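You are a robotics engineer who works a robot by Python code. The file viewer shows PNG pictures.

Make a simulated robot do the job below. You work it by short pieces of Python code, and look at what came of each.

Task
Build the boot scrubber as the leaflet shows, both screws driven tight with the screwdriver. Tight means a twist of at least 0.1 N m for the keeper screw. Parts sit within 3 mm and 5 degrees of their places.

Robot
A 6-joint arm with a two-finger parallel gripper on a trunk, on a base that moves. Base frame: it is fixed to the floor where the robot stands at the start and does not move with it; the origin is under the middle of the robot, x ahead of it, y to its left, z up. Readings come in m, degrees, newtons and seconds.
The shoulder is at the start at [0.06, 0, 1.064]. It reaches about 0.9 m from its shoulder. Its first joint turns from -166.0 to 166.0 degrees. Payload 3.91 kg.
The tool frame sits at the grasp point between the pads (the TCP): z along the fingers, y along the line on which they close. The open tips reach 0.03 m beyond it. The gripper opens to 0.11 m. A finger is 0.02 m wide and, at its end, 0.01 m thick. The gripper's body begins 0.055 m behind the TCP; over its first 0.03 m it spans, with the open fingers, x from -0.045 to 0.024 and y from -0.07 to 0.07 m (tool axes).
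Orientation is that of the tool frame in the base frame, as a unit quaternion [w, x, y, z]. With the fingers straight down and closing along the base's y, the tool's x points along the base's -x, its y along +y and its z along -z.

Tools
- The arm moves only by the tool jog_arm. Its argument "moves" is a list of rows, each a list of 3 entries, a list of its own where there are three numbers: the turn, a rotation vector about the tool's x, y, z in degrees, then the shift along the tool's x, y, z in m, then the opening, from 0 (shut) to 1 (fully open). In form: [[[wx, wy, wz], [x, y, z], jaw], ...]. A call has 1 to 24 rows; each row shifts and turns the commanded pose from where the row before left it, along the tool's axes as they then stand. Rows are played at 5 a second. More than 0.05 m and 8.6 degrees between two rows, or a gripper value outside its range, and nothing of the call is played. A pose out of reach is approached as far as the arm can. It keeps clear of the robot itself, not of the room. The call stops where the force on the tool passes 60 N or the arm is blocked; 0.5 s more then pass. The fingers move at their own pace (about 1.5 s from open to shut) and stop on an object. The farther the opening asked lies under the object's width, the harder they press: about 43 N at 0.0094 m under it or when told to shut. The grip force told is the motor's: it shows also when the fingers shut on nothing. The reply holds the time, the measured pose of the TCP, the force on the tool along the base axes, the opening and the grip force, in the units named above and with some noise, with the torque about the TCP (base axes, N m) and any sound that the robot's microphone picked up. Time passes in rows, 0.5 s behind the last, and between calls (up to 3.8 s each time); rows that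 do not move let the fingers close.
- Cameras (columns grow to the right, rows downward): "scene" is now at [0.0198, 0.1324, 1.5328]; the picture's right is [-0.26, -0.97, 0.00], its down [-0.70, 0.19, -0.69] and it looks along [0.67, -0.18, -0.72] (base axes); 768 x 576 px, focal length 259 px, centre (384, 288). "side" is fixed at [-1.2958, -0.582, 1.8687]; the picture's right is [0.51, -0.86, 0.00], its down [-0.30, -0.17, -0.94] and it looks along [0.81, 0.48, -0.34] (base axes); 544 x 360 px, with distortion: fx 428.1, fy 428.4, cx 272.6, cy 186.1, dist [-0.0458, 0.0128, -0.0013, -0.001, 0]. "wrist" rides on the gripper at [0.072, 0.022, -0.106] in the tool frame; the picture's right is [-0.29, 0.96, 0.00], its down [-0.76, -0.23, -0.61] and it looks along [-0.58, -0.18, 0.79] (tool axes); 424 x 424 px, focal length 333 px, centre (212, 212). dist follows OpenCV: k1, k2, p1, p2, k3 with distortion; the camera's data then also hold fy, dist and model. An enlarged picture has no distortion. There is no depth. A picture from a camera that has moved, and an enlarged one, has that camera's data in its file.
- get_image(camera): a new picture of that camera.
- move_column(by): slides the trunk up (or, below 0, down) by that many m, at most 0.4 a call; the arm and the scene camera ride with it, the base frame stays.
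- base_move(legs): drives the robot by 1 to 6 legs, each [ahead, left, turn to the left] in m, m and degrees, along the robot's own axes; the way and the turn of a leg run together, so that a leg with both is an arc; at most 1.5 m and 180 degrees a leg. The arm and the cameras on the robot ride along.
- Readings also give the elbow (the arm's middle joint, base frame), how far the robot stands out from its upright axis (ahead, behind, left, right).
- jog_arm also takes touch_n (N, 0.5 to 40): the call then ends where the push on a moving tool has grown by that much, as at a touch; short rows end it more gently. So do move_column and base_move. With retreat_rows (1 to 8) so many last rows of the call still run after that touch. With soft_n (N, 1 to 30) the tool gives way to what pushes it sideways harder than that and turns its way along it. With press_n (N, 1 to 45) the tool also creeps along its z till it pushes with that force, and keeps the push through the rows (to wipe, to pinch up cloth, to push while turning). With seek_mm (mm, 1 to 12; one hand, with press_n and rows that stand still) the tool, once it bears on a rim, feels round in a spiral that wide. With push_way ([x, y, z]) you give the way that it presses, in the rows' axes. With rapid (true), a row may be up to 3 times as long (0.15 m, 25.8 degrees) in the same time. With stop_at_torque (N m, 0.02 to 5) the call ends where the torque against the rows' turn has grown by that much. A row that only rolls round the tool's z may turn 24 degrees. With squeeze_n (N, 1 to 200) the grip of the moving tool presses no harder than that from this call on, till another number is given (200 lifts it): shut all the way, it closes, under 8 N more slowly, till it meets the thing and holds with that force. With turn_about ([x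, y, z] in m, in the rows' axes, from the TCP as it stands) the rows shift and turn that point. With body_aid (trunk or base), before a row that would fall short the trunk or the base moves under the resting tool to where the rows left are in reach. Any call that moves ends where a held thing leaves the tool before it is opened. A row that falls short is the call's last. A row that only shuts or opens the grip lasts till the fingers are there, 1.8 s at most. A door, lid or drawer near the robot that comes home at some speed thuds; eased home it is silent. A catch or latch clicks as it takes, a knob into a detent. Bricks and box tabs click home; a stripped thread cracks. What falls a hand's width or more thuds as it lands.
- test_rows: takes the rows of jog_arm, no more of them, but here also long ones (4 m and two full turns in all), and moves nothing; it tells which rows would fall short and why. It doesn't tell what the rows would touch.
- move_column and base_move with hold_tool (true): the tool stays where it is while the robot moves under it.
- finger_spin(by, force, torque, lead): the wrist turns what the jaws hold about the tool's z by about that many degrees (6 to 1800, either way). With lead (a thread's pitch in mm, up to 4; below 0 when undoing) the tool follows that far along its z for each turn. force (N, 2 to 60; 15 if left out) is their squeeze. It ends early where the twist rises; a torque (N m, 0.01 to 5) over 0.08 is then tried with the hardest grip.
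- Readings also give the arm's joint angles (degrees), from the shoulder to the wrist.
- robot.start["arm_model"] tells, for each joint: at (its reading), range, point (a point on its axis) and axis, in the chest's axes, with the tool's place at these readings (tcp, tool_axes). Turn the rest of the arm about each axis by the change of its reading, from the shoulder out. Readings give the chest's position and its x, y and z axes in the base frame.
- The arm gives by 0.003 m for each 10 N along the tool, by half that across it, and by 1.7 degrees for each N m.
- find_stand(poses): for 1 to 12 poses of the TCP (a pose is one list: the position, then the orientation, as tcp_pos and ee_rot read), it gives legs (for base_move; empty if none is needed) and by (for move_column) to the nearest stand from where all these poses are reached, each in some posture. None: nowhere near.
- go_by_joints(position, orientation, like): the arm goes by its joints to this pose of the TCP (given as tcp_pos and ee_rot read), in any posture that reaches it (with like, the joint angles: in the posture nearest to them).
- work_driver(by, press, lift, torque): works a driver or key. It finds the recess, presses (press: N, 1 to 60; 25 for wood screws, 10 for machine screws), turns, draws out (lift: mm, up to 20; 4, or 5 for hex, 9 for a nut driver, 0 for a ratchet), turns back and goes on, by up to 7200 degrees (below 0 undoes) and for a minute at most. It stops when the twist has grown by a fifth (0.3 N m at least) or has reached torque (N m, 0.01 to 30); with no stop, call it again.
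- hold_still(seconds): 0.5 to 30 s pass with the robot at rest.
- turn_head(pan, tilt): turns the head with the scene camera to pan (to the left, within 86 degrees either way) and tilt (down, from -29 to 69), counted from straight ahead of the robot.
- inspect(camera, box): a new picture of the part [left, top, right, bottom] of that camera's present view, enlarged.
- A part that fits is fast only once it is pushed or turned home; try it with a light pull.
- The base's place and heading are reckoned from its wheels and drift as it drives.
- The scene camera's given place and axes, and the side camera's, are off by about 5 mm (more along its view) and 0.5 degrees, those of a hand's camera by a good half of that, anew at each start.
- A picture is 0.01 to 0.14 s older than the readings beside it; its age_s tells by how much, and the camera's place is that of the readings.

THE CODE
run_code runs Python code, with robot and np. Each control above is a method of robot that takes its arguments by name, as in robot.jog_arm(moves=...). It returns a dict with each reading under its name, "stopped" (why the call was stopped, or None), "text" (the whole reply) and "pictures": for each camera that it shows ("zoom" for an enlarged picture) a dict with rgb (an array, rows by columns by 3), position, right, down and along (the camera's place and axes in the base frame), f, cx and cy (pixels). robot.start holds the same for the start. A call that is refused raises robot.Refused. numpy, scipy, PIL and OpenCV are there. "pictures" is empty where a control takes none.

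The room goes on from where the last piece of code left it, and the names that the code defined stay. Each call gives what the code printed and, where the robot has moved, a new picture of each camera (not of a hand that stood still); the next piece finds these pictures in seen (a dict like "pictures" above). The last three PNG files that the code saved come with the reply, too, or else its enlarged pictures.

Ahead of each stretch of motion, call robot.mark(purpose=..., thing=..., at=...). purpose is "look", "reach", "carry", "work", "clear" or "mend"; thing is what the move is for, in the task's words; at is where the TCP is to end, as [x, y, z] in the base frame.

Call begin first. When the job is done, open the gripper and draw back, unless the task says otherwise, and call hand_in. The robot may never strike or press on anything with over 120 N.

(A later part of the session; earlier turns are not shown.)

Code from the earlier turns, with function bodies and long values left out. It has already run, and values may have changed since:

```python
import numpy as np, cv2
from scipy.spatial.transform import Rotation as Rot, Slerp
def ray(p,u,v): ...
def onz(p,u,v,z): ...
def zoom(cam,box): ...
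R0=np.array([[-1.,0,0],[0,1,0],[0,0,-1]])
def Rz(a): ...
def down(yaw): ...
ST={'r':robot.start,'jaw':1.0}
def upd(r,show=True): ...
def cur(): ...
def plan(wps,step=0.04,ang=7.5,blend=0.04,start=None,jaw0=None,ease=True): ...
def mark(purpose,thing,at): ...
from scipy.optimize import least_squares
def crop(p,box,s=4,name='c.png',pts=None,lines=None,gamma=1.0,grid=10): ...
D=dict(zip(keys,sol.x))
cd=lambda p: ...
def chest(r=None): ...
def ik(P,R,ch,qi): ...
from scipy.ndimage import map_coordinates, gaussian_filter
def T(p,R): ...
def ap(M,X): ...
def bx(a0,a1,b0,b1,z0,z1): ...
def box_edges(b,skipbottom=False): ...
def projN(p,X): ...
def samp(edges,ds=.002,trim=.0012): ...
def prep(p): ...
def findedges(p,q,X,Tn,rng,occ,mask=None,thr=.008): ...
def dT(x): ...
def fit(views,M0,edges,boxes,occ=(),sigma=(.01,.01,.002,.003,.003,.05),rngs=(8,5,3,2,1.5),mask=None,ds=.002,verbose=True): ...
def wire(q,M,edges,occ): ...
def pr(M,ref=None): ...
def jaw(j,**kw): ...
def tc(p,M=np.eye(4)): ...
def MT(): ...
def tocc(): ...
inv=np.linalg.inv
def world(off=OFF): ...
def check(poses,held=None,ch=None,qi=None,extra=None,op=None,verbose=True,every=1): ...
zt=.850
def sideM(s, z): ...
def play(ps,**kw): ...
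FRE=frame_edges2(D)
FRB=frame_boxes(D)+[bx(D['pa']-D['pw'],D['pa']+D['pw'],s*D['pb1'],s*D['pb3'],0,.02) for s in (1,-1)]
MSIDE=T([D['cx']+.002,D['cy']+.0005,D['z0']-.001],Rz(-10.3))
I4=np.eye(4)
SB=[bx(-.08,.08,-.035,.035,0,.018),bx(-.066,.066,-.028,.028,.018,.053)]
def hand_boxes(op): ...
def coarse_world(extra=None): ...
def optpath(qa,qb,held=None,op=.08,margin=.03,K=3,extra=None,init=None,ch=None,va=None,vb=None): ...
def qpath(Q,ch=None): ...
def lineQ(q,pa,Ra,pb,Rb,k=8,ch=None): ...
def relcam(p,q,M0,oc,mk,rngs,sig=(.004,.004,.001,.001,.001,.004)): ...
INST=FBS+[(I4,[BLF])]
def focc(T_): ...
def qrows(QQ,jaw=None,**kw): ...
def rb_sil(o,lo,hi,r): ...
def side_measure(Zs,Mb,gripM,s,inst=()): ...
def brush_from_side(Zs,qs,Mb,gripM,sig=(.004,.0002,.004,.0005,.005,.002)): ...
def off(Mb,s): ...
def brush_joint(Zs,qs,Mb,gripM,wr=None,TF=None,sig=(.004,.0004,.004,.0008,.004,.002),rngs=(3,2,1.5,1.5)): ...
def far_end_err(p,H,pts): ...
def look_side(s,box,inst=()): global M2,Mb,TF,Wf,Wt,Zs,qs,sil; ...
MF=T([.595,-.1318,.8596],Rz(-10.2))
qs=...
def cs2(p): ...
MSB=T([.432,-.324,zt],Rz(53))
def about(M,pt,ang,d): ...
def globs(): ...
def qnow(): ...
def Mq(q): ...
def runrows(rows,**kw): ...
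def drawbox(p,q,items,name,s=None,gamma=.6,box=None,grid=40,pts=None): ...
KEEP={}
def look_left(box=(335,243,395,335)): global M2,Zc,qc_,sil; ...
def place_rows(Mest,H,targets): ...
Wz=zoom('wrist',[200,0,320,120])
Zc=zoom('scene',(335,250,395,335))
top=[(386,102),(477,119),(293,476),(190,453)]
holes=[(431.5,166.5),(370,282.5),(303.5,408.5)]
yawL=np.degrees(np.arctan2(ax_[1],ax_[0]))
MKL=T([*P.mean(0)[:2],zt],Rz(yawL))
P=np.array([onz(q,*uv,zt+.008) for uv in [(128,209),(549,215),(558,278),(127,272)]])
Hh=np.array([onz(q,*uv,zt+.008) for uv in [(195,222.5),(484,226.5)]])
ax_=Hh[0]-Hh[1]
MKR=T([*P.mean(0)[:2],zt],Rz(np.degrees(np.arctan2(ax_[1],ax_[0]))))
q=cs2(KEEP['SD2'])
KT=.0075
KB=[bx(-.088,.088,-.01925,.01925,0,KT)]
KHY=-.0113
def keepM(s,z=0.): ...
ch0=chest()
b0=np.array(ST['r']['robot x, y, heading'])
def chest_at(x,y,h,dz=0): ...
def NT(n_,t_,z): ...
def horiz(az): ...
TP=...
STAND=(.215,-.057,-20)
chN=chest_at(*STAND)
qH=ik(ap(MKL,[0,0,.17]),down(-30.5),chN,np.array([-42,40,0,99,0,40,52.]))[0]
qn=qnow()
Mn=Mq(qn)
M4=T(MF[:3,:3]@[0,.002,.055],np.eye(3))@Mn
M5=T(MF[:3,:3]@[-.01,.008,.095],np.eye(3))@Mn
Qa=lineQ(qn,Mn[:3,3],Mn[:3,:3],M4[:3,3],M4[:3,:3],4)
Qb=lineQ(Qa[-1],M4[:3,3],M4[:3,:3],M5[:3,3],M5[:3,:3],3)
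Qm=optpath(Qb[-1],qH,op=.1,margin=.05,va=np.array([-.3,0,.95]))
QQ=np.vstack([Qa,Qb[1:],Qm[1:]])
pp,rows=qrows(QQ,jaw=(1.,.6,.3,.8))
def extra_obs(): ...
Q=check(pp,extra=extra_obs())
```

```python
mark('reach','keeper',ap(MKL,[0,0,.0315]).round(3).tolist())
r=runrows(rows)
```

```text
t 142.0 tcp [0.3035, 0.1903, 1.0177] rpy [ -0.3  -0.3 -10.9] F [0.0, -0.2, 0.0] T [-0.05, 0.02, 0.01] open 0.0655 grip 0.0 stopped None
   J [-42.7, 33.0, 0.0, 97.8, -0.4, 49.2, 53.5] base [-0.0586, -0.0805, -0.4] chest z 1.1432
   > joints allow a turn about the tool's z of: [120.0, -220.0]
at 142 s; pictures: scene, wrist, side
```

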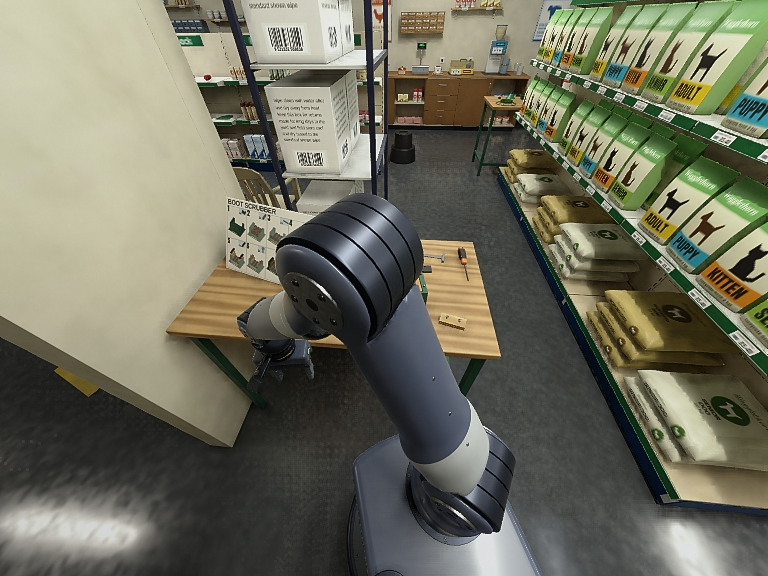

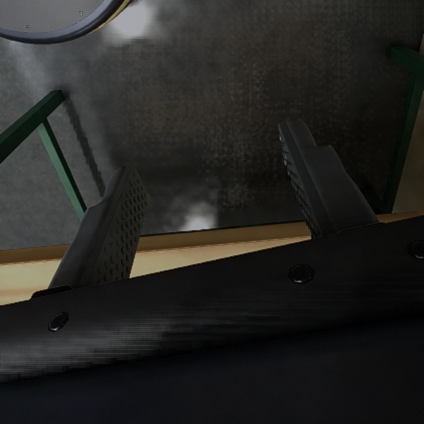

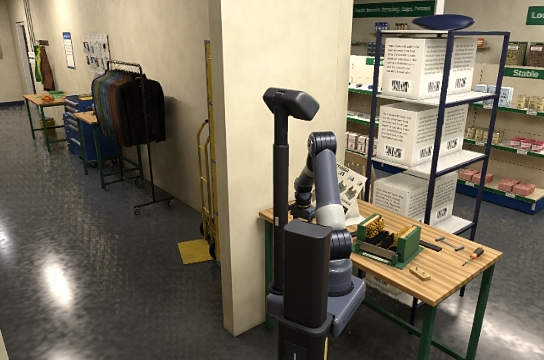

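```python
def leg_to(x,y,h):
    b=ST['r']['robot x, y, heading']; d_=(Rz(-b[2])@[x-b[0],y-b[1],0]); th=h-b[2]; a_=np.radians(th/2)
    v=Rz(-th/2)@d_*(a_/np.sin(a_) if abs(a_)>1e-6 else 1); return [round(float(v[0]),4),round(float(v[1]),4),round(float(th),2)]
lg=leg_to(*STAND); print(lg)
r=upd(robot.base_move(legs=[lg]))
Wf=robot.get_image(camera='wrist')['pictures']['wrist']
def circ(c,r_,n_=12): 
    a_=np.linspace(0,2*np.pi,n_+1); P=np.array(c)+np.c_[r_*np.cos(a_),r_*np.sin(a_),0*a_]; return [(P[i],P[i+1]) for i in range(n_)]
print(box_edges(KB[0])[0])
KE=box_edges(KB[0]); KC=sum([circ([x,KHY,KT],.0036) for x in (-.06,0,.06)],[])
drawbox(Wf,tc(Wf),[(inv(MT())@MKL,KE),(inv(MT())@MF,FRE)],'a.png')
```

```text
[0.2664, 0.0719, -19.6]
t 144.2 tcp [0.6594, 0.0716, 1.0153] rpy [ -0.2  -0.2 -31. ] F [-0.3, 0.2, -0.5] T [-0.01, 0.0, 0.0] open 0.0655 grip 0.1 stopped None
   J [-42.7, 33.1, 0.0, 97.7, -0.4, 49.2, 53.5] base [0.2248, -0.0606, -20.5] chest z 1.143
(array([-0.088 , -0.0192,  0.    ]), array([ 0.088 , -0.0192,  0.    ]))
at 144 s; pictures: scene, wrist, side, a.png
```

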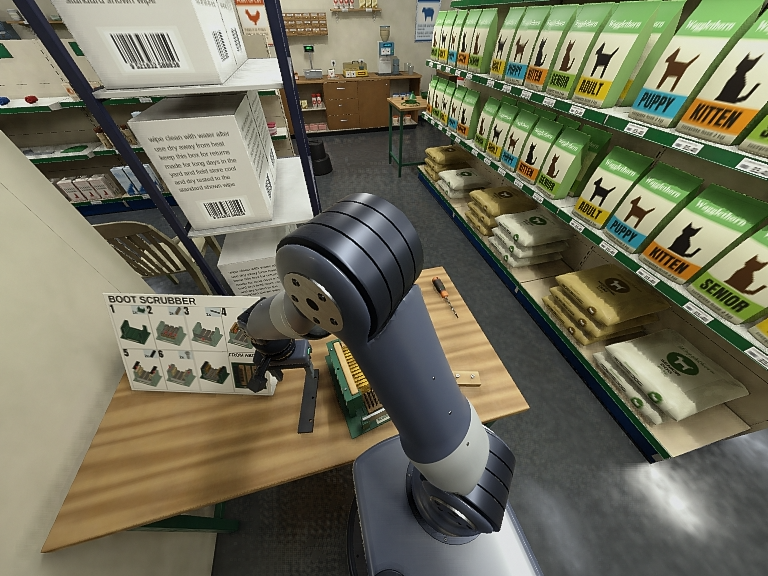

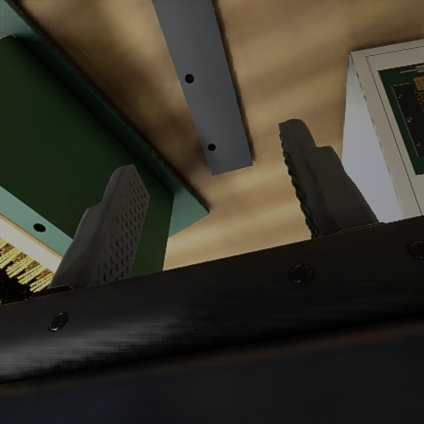

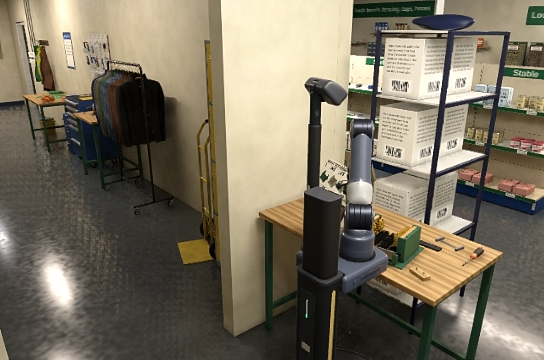

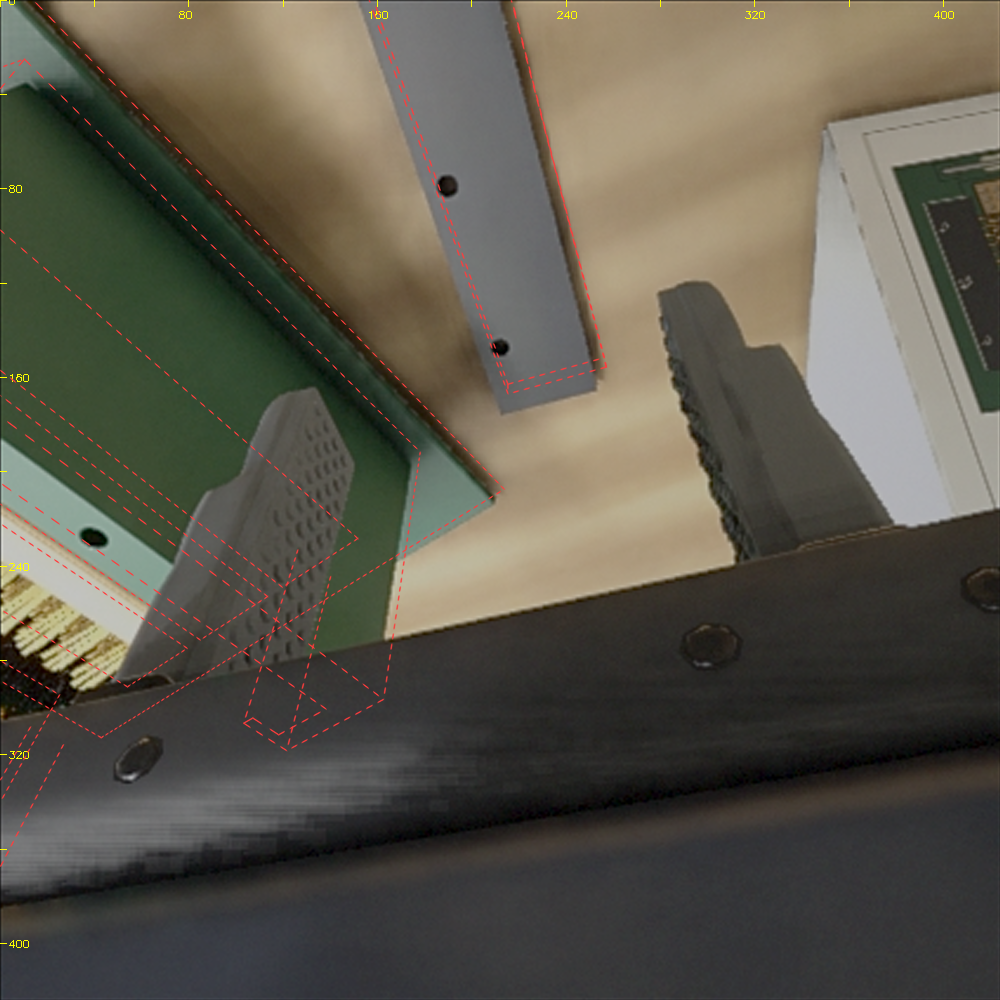

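```python
Mt=MT()
Tk=fit([(Wf,tc(Wf))],inv(Mt)@MKL,KE+KC,KB,occ=[tocc()],sigma=(.01,.01,.001,.002,.002,.03),rngs=(12,8,5,3,2,1.5),ds=.001); print('keeper',pr(Mt@Tk),pr(MKL))
dW=Mt@Tk@inv(MKL); dW[2,3]=0
T0=inv(Mt)@T((Mt@Tk)[:3,3]-MKL[:3,3],np.eye(3))@MF
Tf=fit([(Wf,tc(Wf))],T0,FRE,FRB,occ=[tocc()]+focc(T0),sigma=(.008,.008,.001,.002,.002,.02),rngs=(6,4,3,2,1.5)); print('frame',pr(Mt@Tf),pr(MF))
drawbox(Wf,tc(Wf),[(Tk,KE),(Tf,FRE)],'a.png')
Z=zoom('scene',[285,335,405,445]); q=cs2(Z)
Mk=fit([(Z,q)],Mt@Tk,KE+KC,KB,occ=[(Mt,hand_boxes(.066))],sigma=(.01,.01,.0005,.001,.001,.03),rngs=(10,6,4,3,2,1.5),ds=.001); print('keeper scene',pr(Mk))
Mf=fit([(Z,q)],Mt@Tf,FRE,FRB,occ=focc(Mt@Tf),mask=lambda uv:uv[:,0]<330+uv[:,1]*.55,sigma=(.01,.01,.0005,.001,.001,.03),rngs=(8,6,4,3,2,1.5)); print('frame scene',pr(Mf))
drawbox(Z,q,[(Mk,KE),(Mf,FRE)],'b.png')
```

```text
fit n 437 med 0.11 d mm [ 8.41 -4.02  0.32] deg [-0.02 -0.01 -0.89]
keeper (array([651.6,  71.4, 850.3]), array([ -0.02,  -0.01, -31.41])) (array([646.4,  79.1, 850. ]), array([  0.  ,   0.  , -30.51]))
fit n 302 med 0.29 d mm [-5.2   0.76 -0.09] deg [-0.03 -0.07 -0.93]
frame (array([ 595.2, -137.9,  859.8]), array([ -0.03,  -0.07, -11.13])) (array([ 595. , -131.8,  859.6]), array([  0. ,   0. , -10.2]))
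fit n 587 med 0.29 d mm [-0.16  1.2   0.78] deg [0.   0.   0.04]
keeper scene (array([652.1,  72.5, 851.1]), array([ -0.02,  -0.01, -31.36]))
fit n 846 med 0.46 d mm [0.72 1.11 0.05] deg [0.23 0.   0.14]
frame scene (array([ 596.1, -136.9,  859.9]), array([  0.2 ,  -0.07, -10.99]))
at 144 s; pictures: a.png, b.png
```

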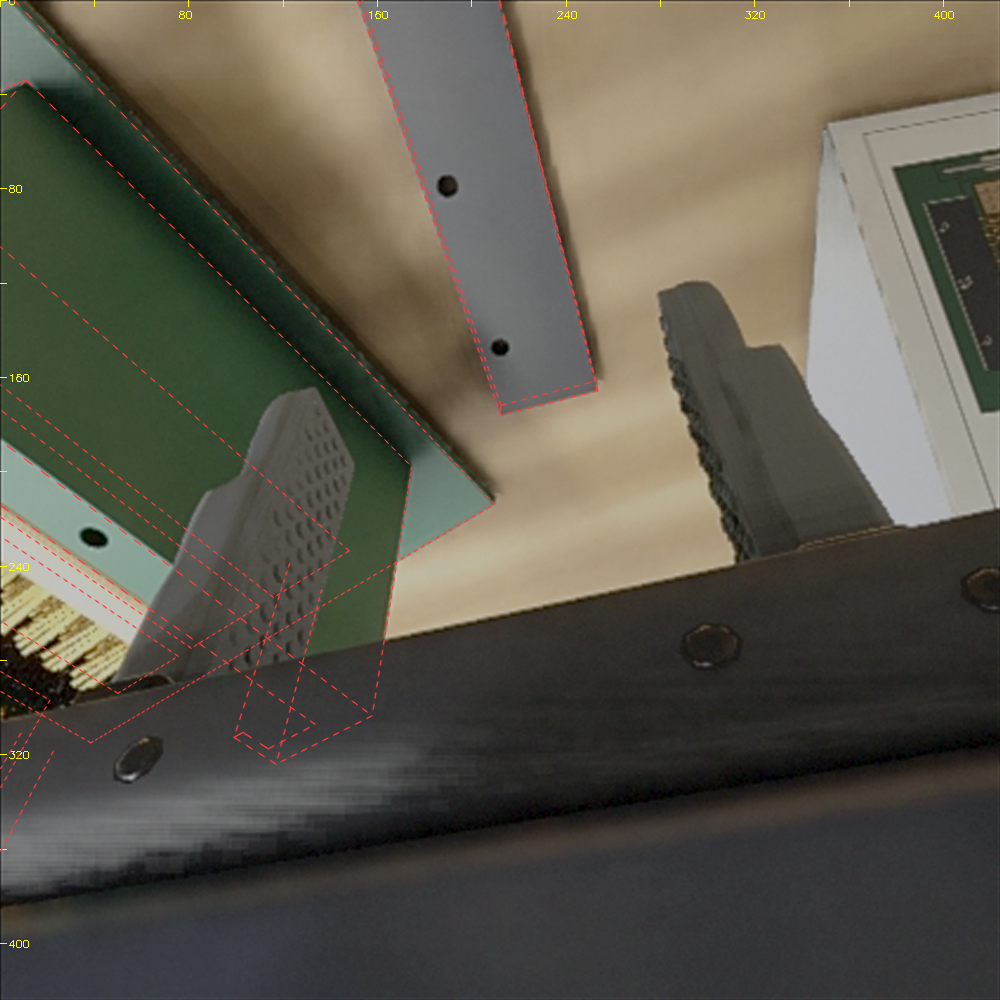

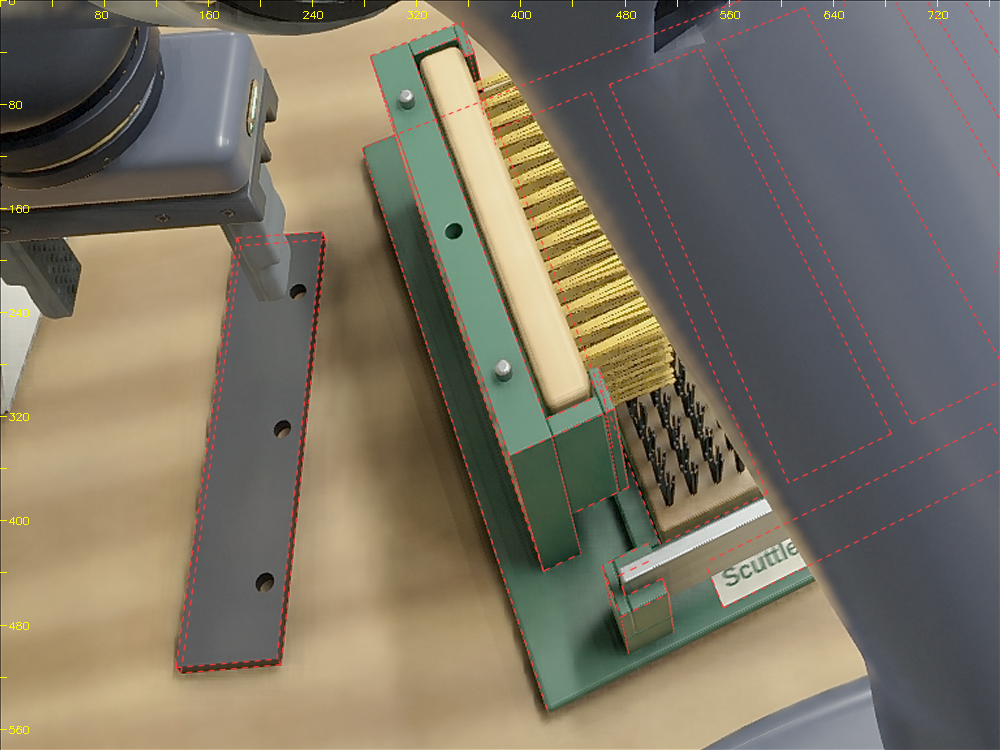

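```python
MFold=MF.copy(); MF=T([.5955,-.1375,.8597],Rz(-11.05)); DW=MF@inv(MFold); DW[2,3]=0
_world_old=world
def world():
    W=_world_old()
    return {k:((v[0] if k=='frame' else DW@v[0]),v[1]) for k,v in W.items()}
MKR=DW@MKR; MSB=DW@MSB; print(pr(DW@MKL),pr(MKR),pr(MSB))
MKL=T([.6518,.0718,zt],Rz(-31.4))
pg=ap(MKL,[0,0,.037]); Rg=down(-31.4)
pp=plan([(pg+[0,0,.03],Rg,.56),(pg,Rg,.56)],.035,7.5,.02)
Q=check(pp,extra=extra_obs())
r=play(pp)
Wf=robot.get_image(camera='wrist')['pictures']['wrist']
Tk=fit([(Wf,tc(Wf))],inv(MT())@MKL,KE+KC,KB,occ=[tocc()],sigma=(.004,.004,.002,.002,.002,.01),rngs=(8,5,3,2,1.5),ds=.001); print('keeper',pr(Tk),pr(MT()@Tk))
drawbox(Wf,tc(Wf),[(Tk,KE)],'a.png')
```

```text
(array([650. ,  72.6, 850. ]), array([  0.  ,   0.  , -31.36])) (array([ 739.3, -286.2,  850. ]), array([ 0.  ,  0.  , 71.82])) (array([ 429.7, -327.3,  850. ]), array([ 0.  ,  0.  , 52.15]))
rows 6 ik err max 0.0 J min [-43.  35.   0.  98.  -0.  30.  54.] max [-43.  50.   0. 100.  -0.  47.  54.] end [-43.  50.   0. 100.  -0.  30.  54.] maxstep 5.0
   {('hand', 'table'): (0.007, 5), ('hand', 'frame'): (0.0299, 4), ('hand', 'inL'): (0.0465, 5), ('wrist', 'frame'): (0.0469, 5)}
t 145.8 tcp [0.6521, 0.0724, 0.8893] rpy [ -0.2  -0.2 -31.6] F [-0.1, 0.1, -0.4] T [-0.02, 0.02, 0.01] open 0.0621 grip 0.0 stopped None
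   J [-43.0, 50.2, 0.0, 100.0, -0.4, 29.8, 54.4] base [0.2247, -0.0605, -20.5] chest z 1.143
   > joints allow a turn about the tool's z of: [120.0, -220.0]
fit n 342 med 0.2 d mm [-0.    0.78  3.96] deg [-0.04 -0.01 -0.15]
keeper (array([ 0.1,  0.2, 35.3]), array([-179.85,   -0.16,  179.98])) (array([652.2,  72.5, 854. ]), array([ -0.04,  -0.01, -31.55]))
at 146 s; pictures: scene, wrist, side, a.png
```

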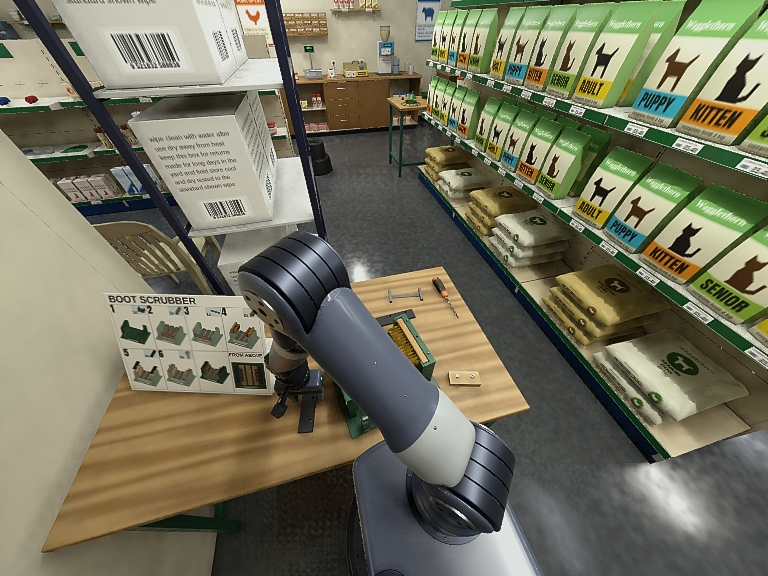

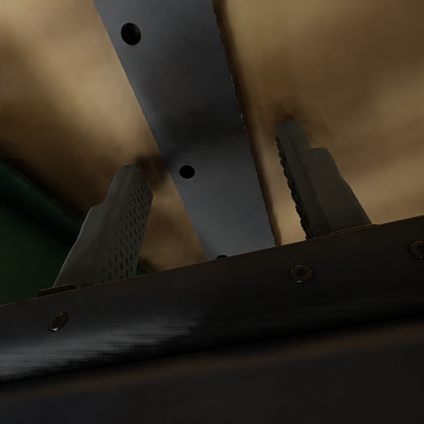

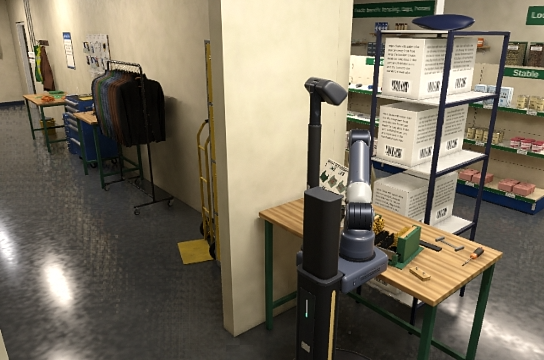

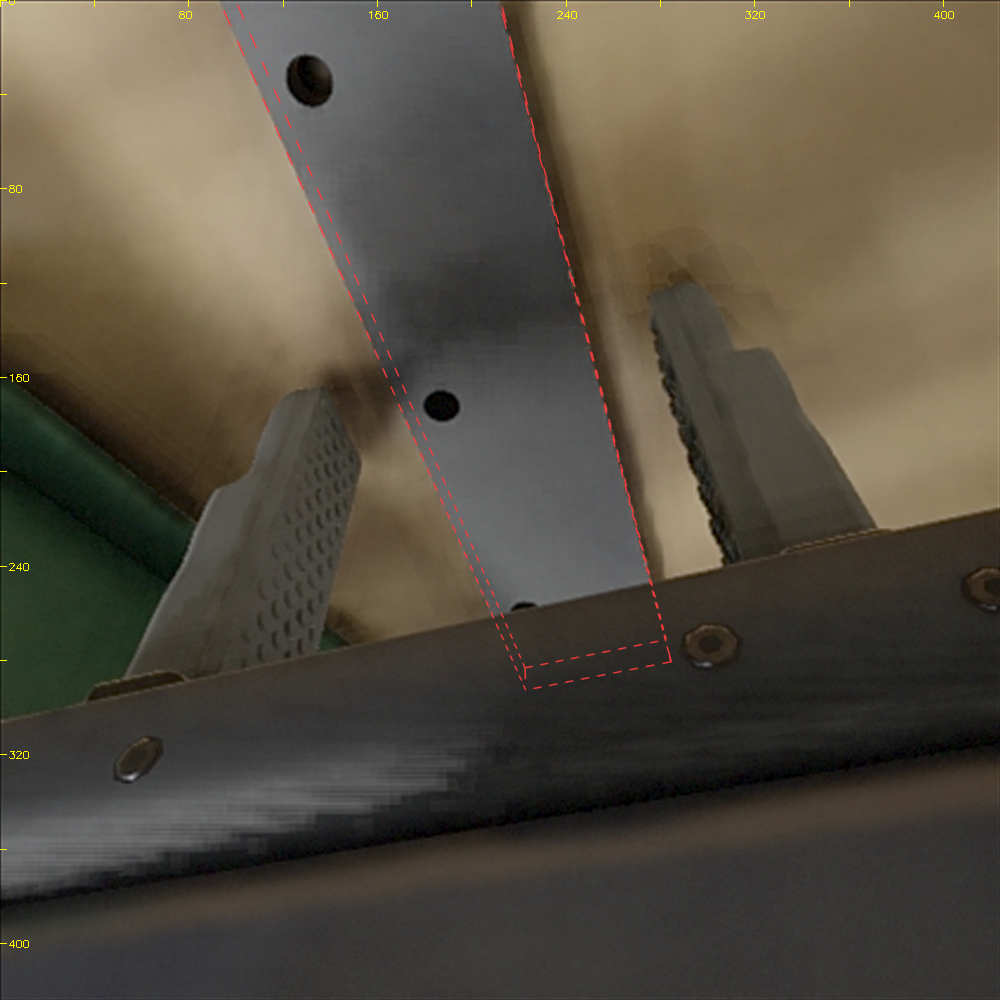

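```python
def circP(c,r_,n_=32):
    a_=np.linspace(0,2*np.pi,n_,endpoint=False); return np.array(c)+np.c_[r_*np.cos(a_),r_*np.sin(a_),0*a_], np.c_[-np.sin(a_),np.cos(a_),0*a_]
def hole_px(p,q,M,c,r_,rng=5,it=3,ret=False):
    """pixel centre of a hole's rim: shifts and scales the projected circle onto the edges"""
    Pl,Tl=circP(c,r_,40); X=ap(M,Pl); uv=projN(q,X)[0]; c0=projN(q,ap(M,np.array([c])))[0][0]; x=np.array([0,0,1.])
    g=prep(p).mean(-1) if prep(p).ndim==3 else prep(p)
    for k in range(it):
        U=c0+x[:2]+(uv-c0)*x[2]; tg=np.roll(U,-1,0)-np.roll(U,1,0); nr=np.c_[tg[:,1],-tg[:,0]]; nr/=np.linalg.norm(nr,axis=1)[:,None]; nr*=np.sign(((U-U.mean(0))*nr).sum(1))[:,None]
        rr=rng if k==0 else max(2,rng/2); ss=np.arange(-rr-1,rr+1.01,.25); C=U[:,None]+ss[None,:,None]*nr[:,None]-.5
        prof=map_coordinates(g,[C[...,1],C[...,0]],order=1,mode='nearest'); gr=prof[:,4:]-prof[:,:-4]; j=gr.argmax(1); m=U+ss[2:-2][j][:,None]*nr; w=np.clip(gr.max(1),0,None); w=np.minimum(1,w/np.median(w))
        x=least_squares(lambda y:((c0+y[:2]+(uv-c0)*y[2]-m)*nr).sum(1)*w,x,loss='soft_l1',f_scale=.5).x
    return c0+x[:2],x[2]*r_*2,c0
def on_obj(q,uv,M,z):
    o,d_=ray(q,*uv); o=ap(inv(M),o); d_=M[:3,:3].T@d_; return o+d_*(z-o[2])/d_[2]
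Tk0=inv(MT())@MKL
Za=zoom('wrist',[90,0,170,80]); Zb=zoom('wrist',[147,132,227,212])
hs=[]
for Zx,x_ in ((Za,-.06),(Zb,0.)):
    c_px,dia,c0=hole_px(Zx,tc(Zx),Tk0,[x_,KHY,KT],.0036,rng=18); hs.append((tc(Zx),c_px)); print(c_px,c0,dia)
for dz in (0,.002,.004):
    P=np.array([on_obj(q_,uv,Tk0,KT+dz) for q_,uv in hs]); print(dz,P.round(4),np.linalg.norm(P[0]-P[1]))
crop(Za,(0,0,424,424),2,'a.png',gamma=.5,pts=[hs[0][1]]);crop(Zb,(0,0,424,424),2,'b.png',gamma=.5,pts=[hs[1][1]])
```

```text
[217.2989 181.7369] [215.6836 171.9232] 0.007548564539953982
[212.4324 212.7663] [207.4787 191.9089] 0.00746024020896923
0 [[-0.0594 -0.0115  0.0075]
 [ 0.0022 -0.0116  0.0075]] 0.06157020500598814
0.002 [[-0.0596 -0.0109  0.0095]
 [ 0.0011 -0.0111  0.0095]] 0.0606746649596185
0.004 [[-0.0598 -0.0104  0.0115]
 [-0.     -0.0106  0.0115]] 0.05977912491324885
at 146 s; pictures: a.png, b.png
```

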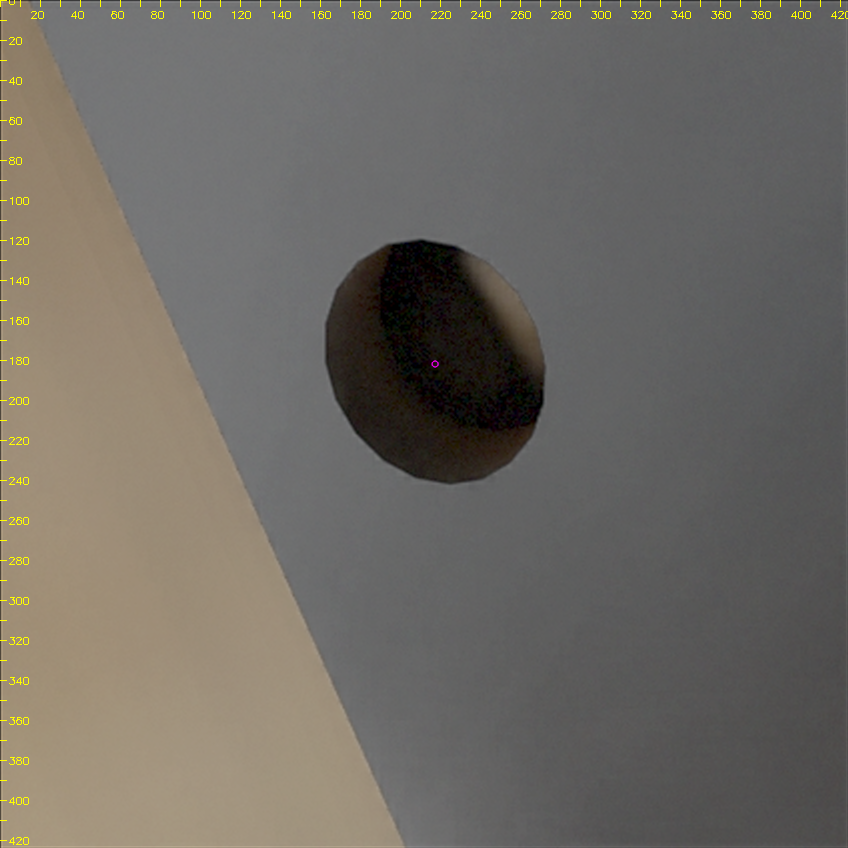

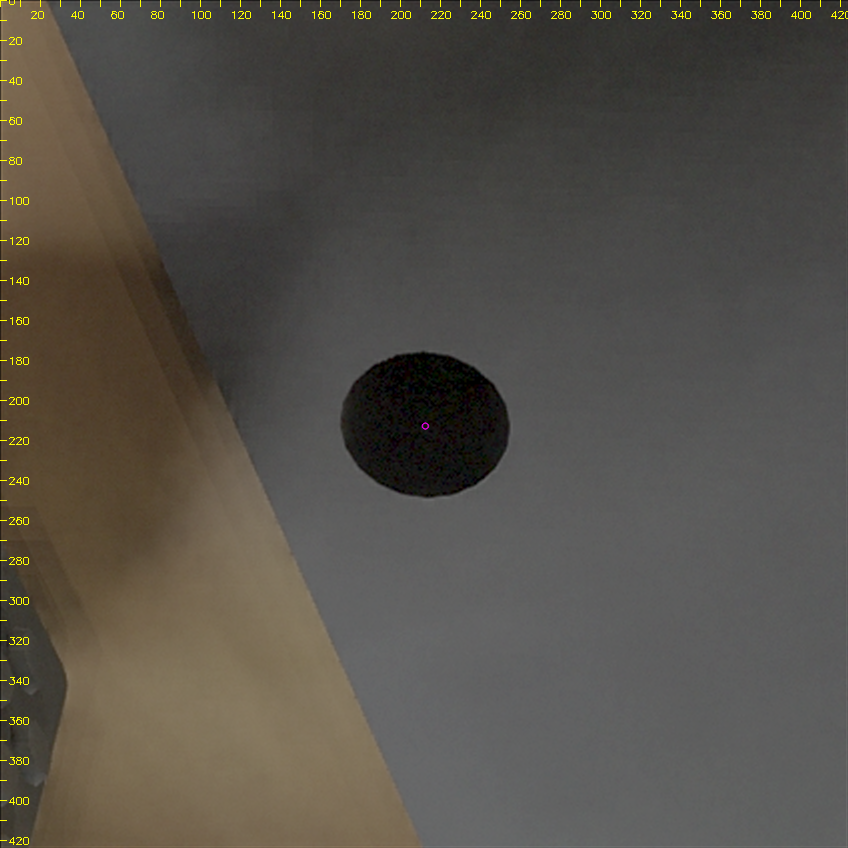

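```python
r=upd(robot.jog_arm(moves=[[[0,0,0],[0,.0003,.0045],.5]],touch_n=3)); ST['jaw']=.5
r=jaw(.2)
def fit2(views,M0,edges,circs,boxes,occ=(),sigma=(.004,.004,.003,.003,.003,.01),rngs=(8,5,3,2,1.5),ds=.001,mask=None,wc=2.5):
    Pl,Tl,I=samp(edges,ds) if len(edges) else (np.zeros((0,3)),np.zeros((0,3)),None); wt=np.ones(len(Pl))
    for c,r_ in circs:
        a_,b_=circP(c,r_,36); Pl=np.vstack([Pl,a_]); Tl=np.vstack([Tl,b_]); wt=np.r_[wt,np.full(36,wc)]
    x=np.zeros(6); sigma=np.array(sigma,float)
    for rng in rngs:
        M=M0@dT(x); ms=[(q,)+findedges(p,q,ap(M,Pl),Tl@M[:3,:3].T,rng,list(occ)+[(M,boxes)],mask) for p,q in views]
        def f(x):
            M=M0@dT(x)
            return np.concatenate([((projN(q,ap(M,Pl[idx]))[0]-m)*nr).sum(1)*np.minimum(1,st/.04)**.5/max(.6,rng/4) for q,idx,m,nr,st in ms if len(idx)])
        ww=np.concatenate([wt[m_[1]] for m_ in ms if len(m_[1])])
        for it in range(4):
            r0=f(x); w=ww/np.sqrt(1+r0**2)*.5; x=least_squares(lambda y:np.r_[f(y)*w,y/sigma],x,x_scale=sigma).x
    r0=f(x); print('fit2 n',len(r0),'med',round(float(np.median(np.abs(r0)))*.6,2),'d mm',(x[:3]*1000).round(2),'deg',np.degrees(x[3:]).round(2))
    return M0@dT(x)
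KCI=[([x_,KHY,KT],.00365) for x_ in (-.06,0,.06)]
def inhand_keeper(H0):
    global Wf,Za,Zb
    Wf=robot.get_image(camera='wrist')['pictures']['wrist']; hs=[]; Zs_=[]
    sg=1 if H0[0,0]<0 else -1
    for x_ in (-.06*sg,0.):
        uv=projN(tc(Wf),ap(H0,np.array([[x_,KHY,KT]])))[0][0]; u,v=int(np.clip(uv[0],40,384)),int(np.clip(uv[1],40,384))
        Zx=zoom('wrist',[u-40,v-40,u+40,v+40]); Zs_.append(Zx)
        c_px,dia,c0=hole_px(Zx,tc(Zx),H0,[x_,KHY,KT],.00365,rng=18); hs.append((tc(Zx),c_px,x_)); print(c_px,c0,round(dia,5))
    sig=np.array([.004,.004,.004,.001,.001,.002])
    x=least_squares(lambda y:np.r_[np.concatenate([(projN(q_,ap(H0@dT(y),np.array([[x_,KHY,KT]])))[0][0]-uv)/.5 for q_,uv,x_ in hs]),y/sig],np.zeros(6),x_scale=sig).x
    Za,Zb=Zs_; H=H0@dT(x); print('holes',pr(H),x.round(4)); return H
HK=inhand_keeper(T([0,0,.0315],R0))
drawbox(Wf,tc(Wf),[(HK,KE)],'a.png',gamma=.5)
```

```text
t 146.7 tcp [0.6518, 0.0711, 0.8848] rpy [ -0.3  -0.1 -31.6] F [-0.1, 0.4, -0.1] T [0.01, 0.04, -0.02] open 0.0552 grip 0.0 stopped None
   J [-43.1, 50.8, 0.0, 100.0, -0.5, 29.3, 54.5] base [0.2247, -0.0605, -20.5] chest z 1.143
   > joints allow a turn about the tool's z of: [120.0, -220.0]
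t 147.5 tcp [0.6527, 0.0697, 0.8837] rpy [  0.1  -0.1 -31.6] F [0.6, 0.0, -0.5] T [0.02, -0.01, 0.0] open 0.0372 grip 43.2 stopped None
   J [-42.9, 50.7, 0.0, 100.1, 0.0, 28.9, 53.9] base [0.2247, -0.0605, -20.5] chest z 1.143
   > mean force: [0.0, 0.29, 0.03]
   > joints allow a turn about the tool's z of: [120.0, -220.0]
[215.8533 198.7496] [214.1492 189.2609] 0.00738
[214.1152 220.8482] [213.3343 215.1698] 0.00731
holes (array([-0.5, -0.1, 31.5]), array([-180.  ,   -0.  ,  179.99])) [ 0.0005 -0.0001  0.      0.      0.      0.0002]
at 148 s; pictures: scene, wrist, side, a.png
```

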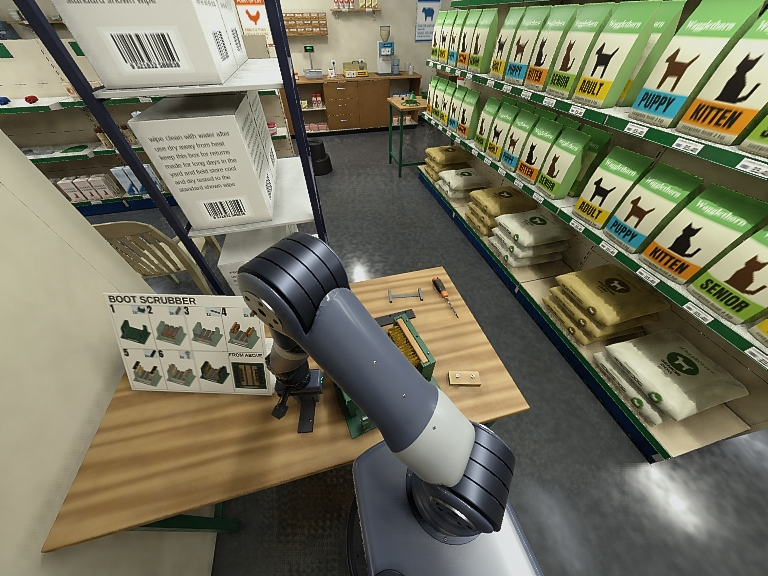

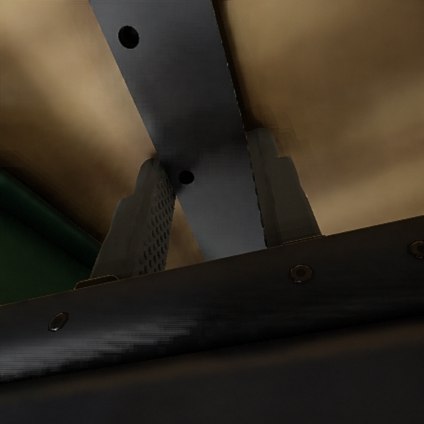

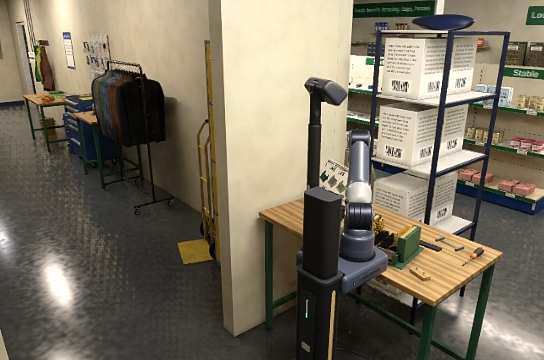

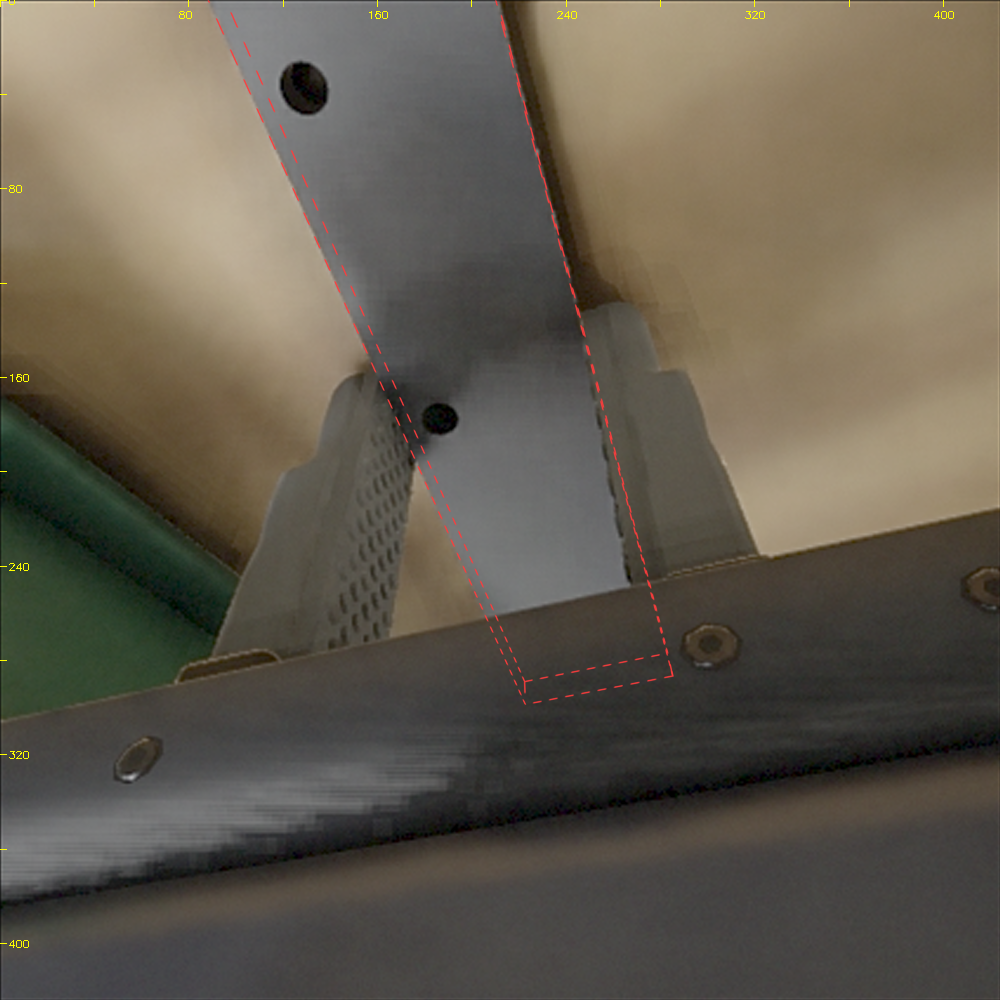

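```python
Mg=MF@keepM(-1,.016)@inv(HK); p_,R_=cur()
mark('carry','keeper',(MF@keepM(-1,0)@inv(HK))[:3,3].round(3).tolist())
pp=plan([(p_+[0,0,.175],R_,None),(Mg[:3,3]+[0,0,.03],Mg[:3,:3],None),(Mg[:3,3],Mg[:3,:3],None)],.04,7.5,.05)
Q=check(pp,held=(HK,KB),op=.038,extra=extra_obs())
r=play(pp)
Zs=zoom('side',[390,205,435,250])
```

```text
rows 15 ik err max 0.0 J min [-43.  18.   0.  99.   0.  32. -17.] max [  8.  48.   0. 111.   0.  53.  54.] end [  8.  23.   0. 111.   0.  46. -17.] maxstep 9.0
   {('hand', 'table'): (0.0225, 0), ('hand', 'frame'): (0.0175, 14), ('hand', 'inR'): (0.0191, 14), ('hand', 'inL'): (0.0444, 0), ('held', 'table'): (0.0209, 0), ('held', 'frame'): (0.0093, 14), ('held', 'inR'): (0.0173, 14), ('held', 'inL'): (0.0467, 6)}
t 151.5 tcp [0.5738, -0.2388, 1.0301] rpy [ -0.2   0.1 -10.9] F [-0.4, -1.0, 0.2] T [-0.04, 0.04, 0.02] open 0.0372 grip 43.1 stopped None
   J [7.4, 22.8, 0.0, 111.5, -0.2, 45.6, -16.9] base [0.2247, -0.0605, -20.5] chest z 1.1427
   > joints allow a turn about the tool's z of: [190.0, -150.0]
at 152 s; pictures: scene, wrist, side, 449_zoom.png
```

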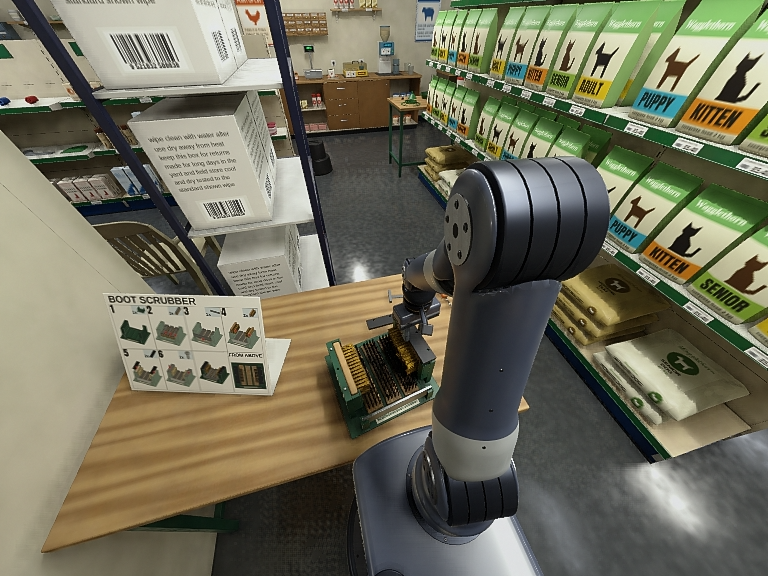

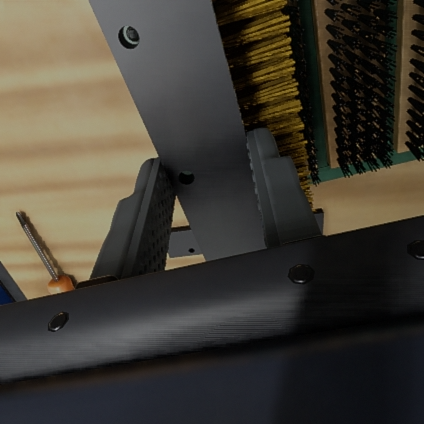

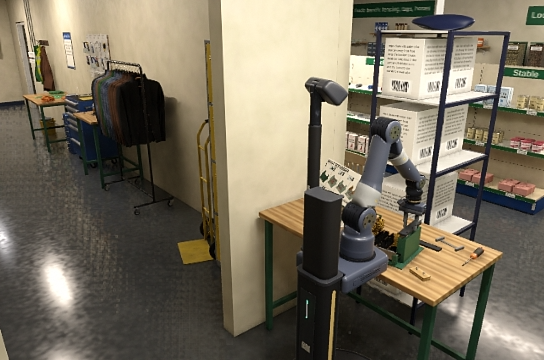

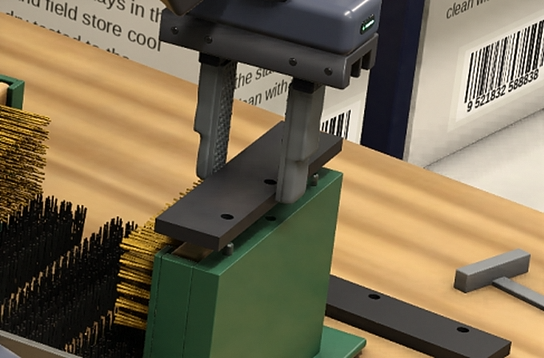

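```python
def koff(Mk,s):
    P=ap(Mk,np.array([[x_,KHY,0] for x_ in (-.06,.06)])); G_=ap(keepM(s),np.array([[x_,KHY,0] for x_ in (-.06,.06)])); o=np.argsort(G_[:,0])
    return ((P-G_)[o]*1000).round(1), Rot.from_matrix((Mk@inv(keepM(s)))[:3,:3]).as_euler('xyz',degrees=True).round(2)
def look_keeper(s,sbox,cbox,cmask=None,smask=None):
    global Zs,Zc,qs,qc_,Mk2,Wz
    G=inv(MF)@MT(); Mk=G@HK; hb=[(G,hand_boxes(.038)),(G,[bx(-.06,.06,-.06,.06,-.3,-.1)])]
    oc=INST+[(Mk,KB)]+hb
    Zs=zoom('side',sbox); Zc=zoom('scene',cbox)
    qs=relcam(Zs,cd(Zs),MSIDE,oc,smask,(4,3,2,1.5)); qc_=relcam(Zc,cs2(Zc),MF,oc,cmask,(8,5,3,2,1.5))
    Mk2=fit2([(Zs,qs),(Zc,qc_)],Mk,KE,KCI,KB,occ=hb,sigma=(.004,.004,.003,.003,.003,.01),rngs=(6,4,3,2,1.5))
    print('kin',koff(Mk,s)); print('cam',koff(Mk2,s))
    for Zx,qx,nm in ((Zs,qs,'a.png'),(Zc,qc_,'b.png')):
        L=wire(qx,I4,FRE,[(I4,FRB)]+oc)+wire(qx,Mk2,KE,hb+[(Mk2,KB)]); H_,W_=Zx['rgb'].shape[:2]
        pts=list(projN(qx,np.vstack([ap(Mk2,np.array([c for c,_ in KCI])),[[x_,s*.1168,D['H']+.0068] for x_ in (-.06,.06)]]))[0])
        crop(Zx,(0,0,W_,H_),1100/W_,nm,lines=L,gamma=.55,grid=40,pts=pts)
    sg=1 if HK[0,0]<0 else -1
    uv=projN(tc(Wf),ap(HK,np.array([[-.06*sg,KHY,KT]])))[0][0]; u,v=int(np.clip(uv[0],35,389)),int(np.clip(uv[1],35,389))
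    Wz=zoom('wrist',[u-35,v-35,u+35,v+35]); TFc=HK@inv(Mk2)
    pin=np.vstack([circP([-.06,s*.1168,D['H']+.0068],.002,12)[0],circP([-.06,s*.1168,D['H']+.0058],.003,16)[0]])
    crop(Wz,(100,100,324,324),4,'c.png',gamma=.5,grid=20,pts=list(projN(tc(Wz),ap(TFc,pin))[0]))
look_keeper(-1,[385,205,435,262],[370,305,450,400],cmask=lambda uv:uv[:,0]<640-uv[:,1]*.2)
```

```text
fit n 766 med 0.25 d mm [ 0.78 -0.18  0.53] deg [-0.01 -0.   -0.08]
fit n 735 med 0.44 d mm [0.73 0.82 0.39] deg [ 0.09 -0.08  0.1 ]
fit2 n 868 med 0.3 d mm [ 0.44  0.59 -1.45] deg [-0.1   0.01 -0.09]
kin (array([[-1.4,  1.5, 16.8],
       [-1.4,  1.8, 16.6]]), array([-0.24,  0.09,  0.15]))
cam (array([[-0.9,  2.2, 15.4],
       [-0.9,  2.3, 15.2]]), array([-0.34,  0.1 ,  0.06]))
at 152 s; pictures: a.png, b.png, c.png
```

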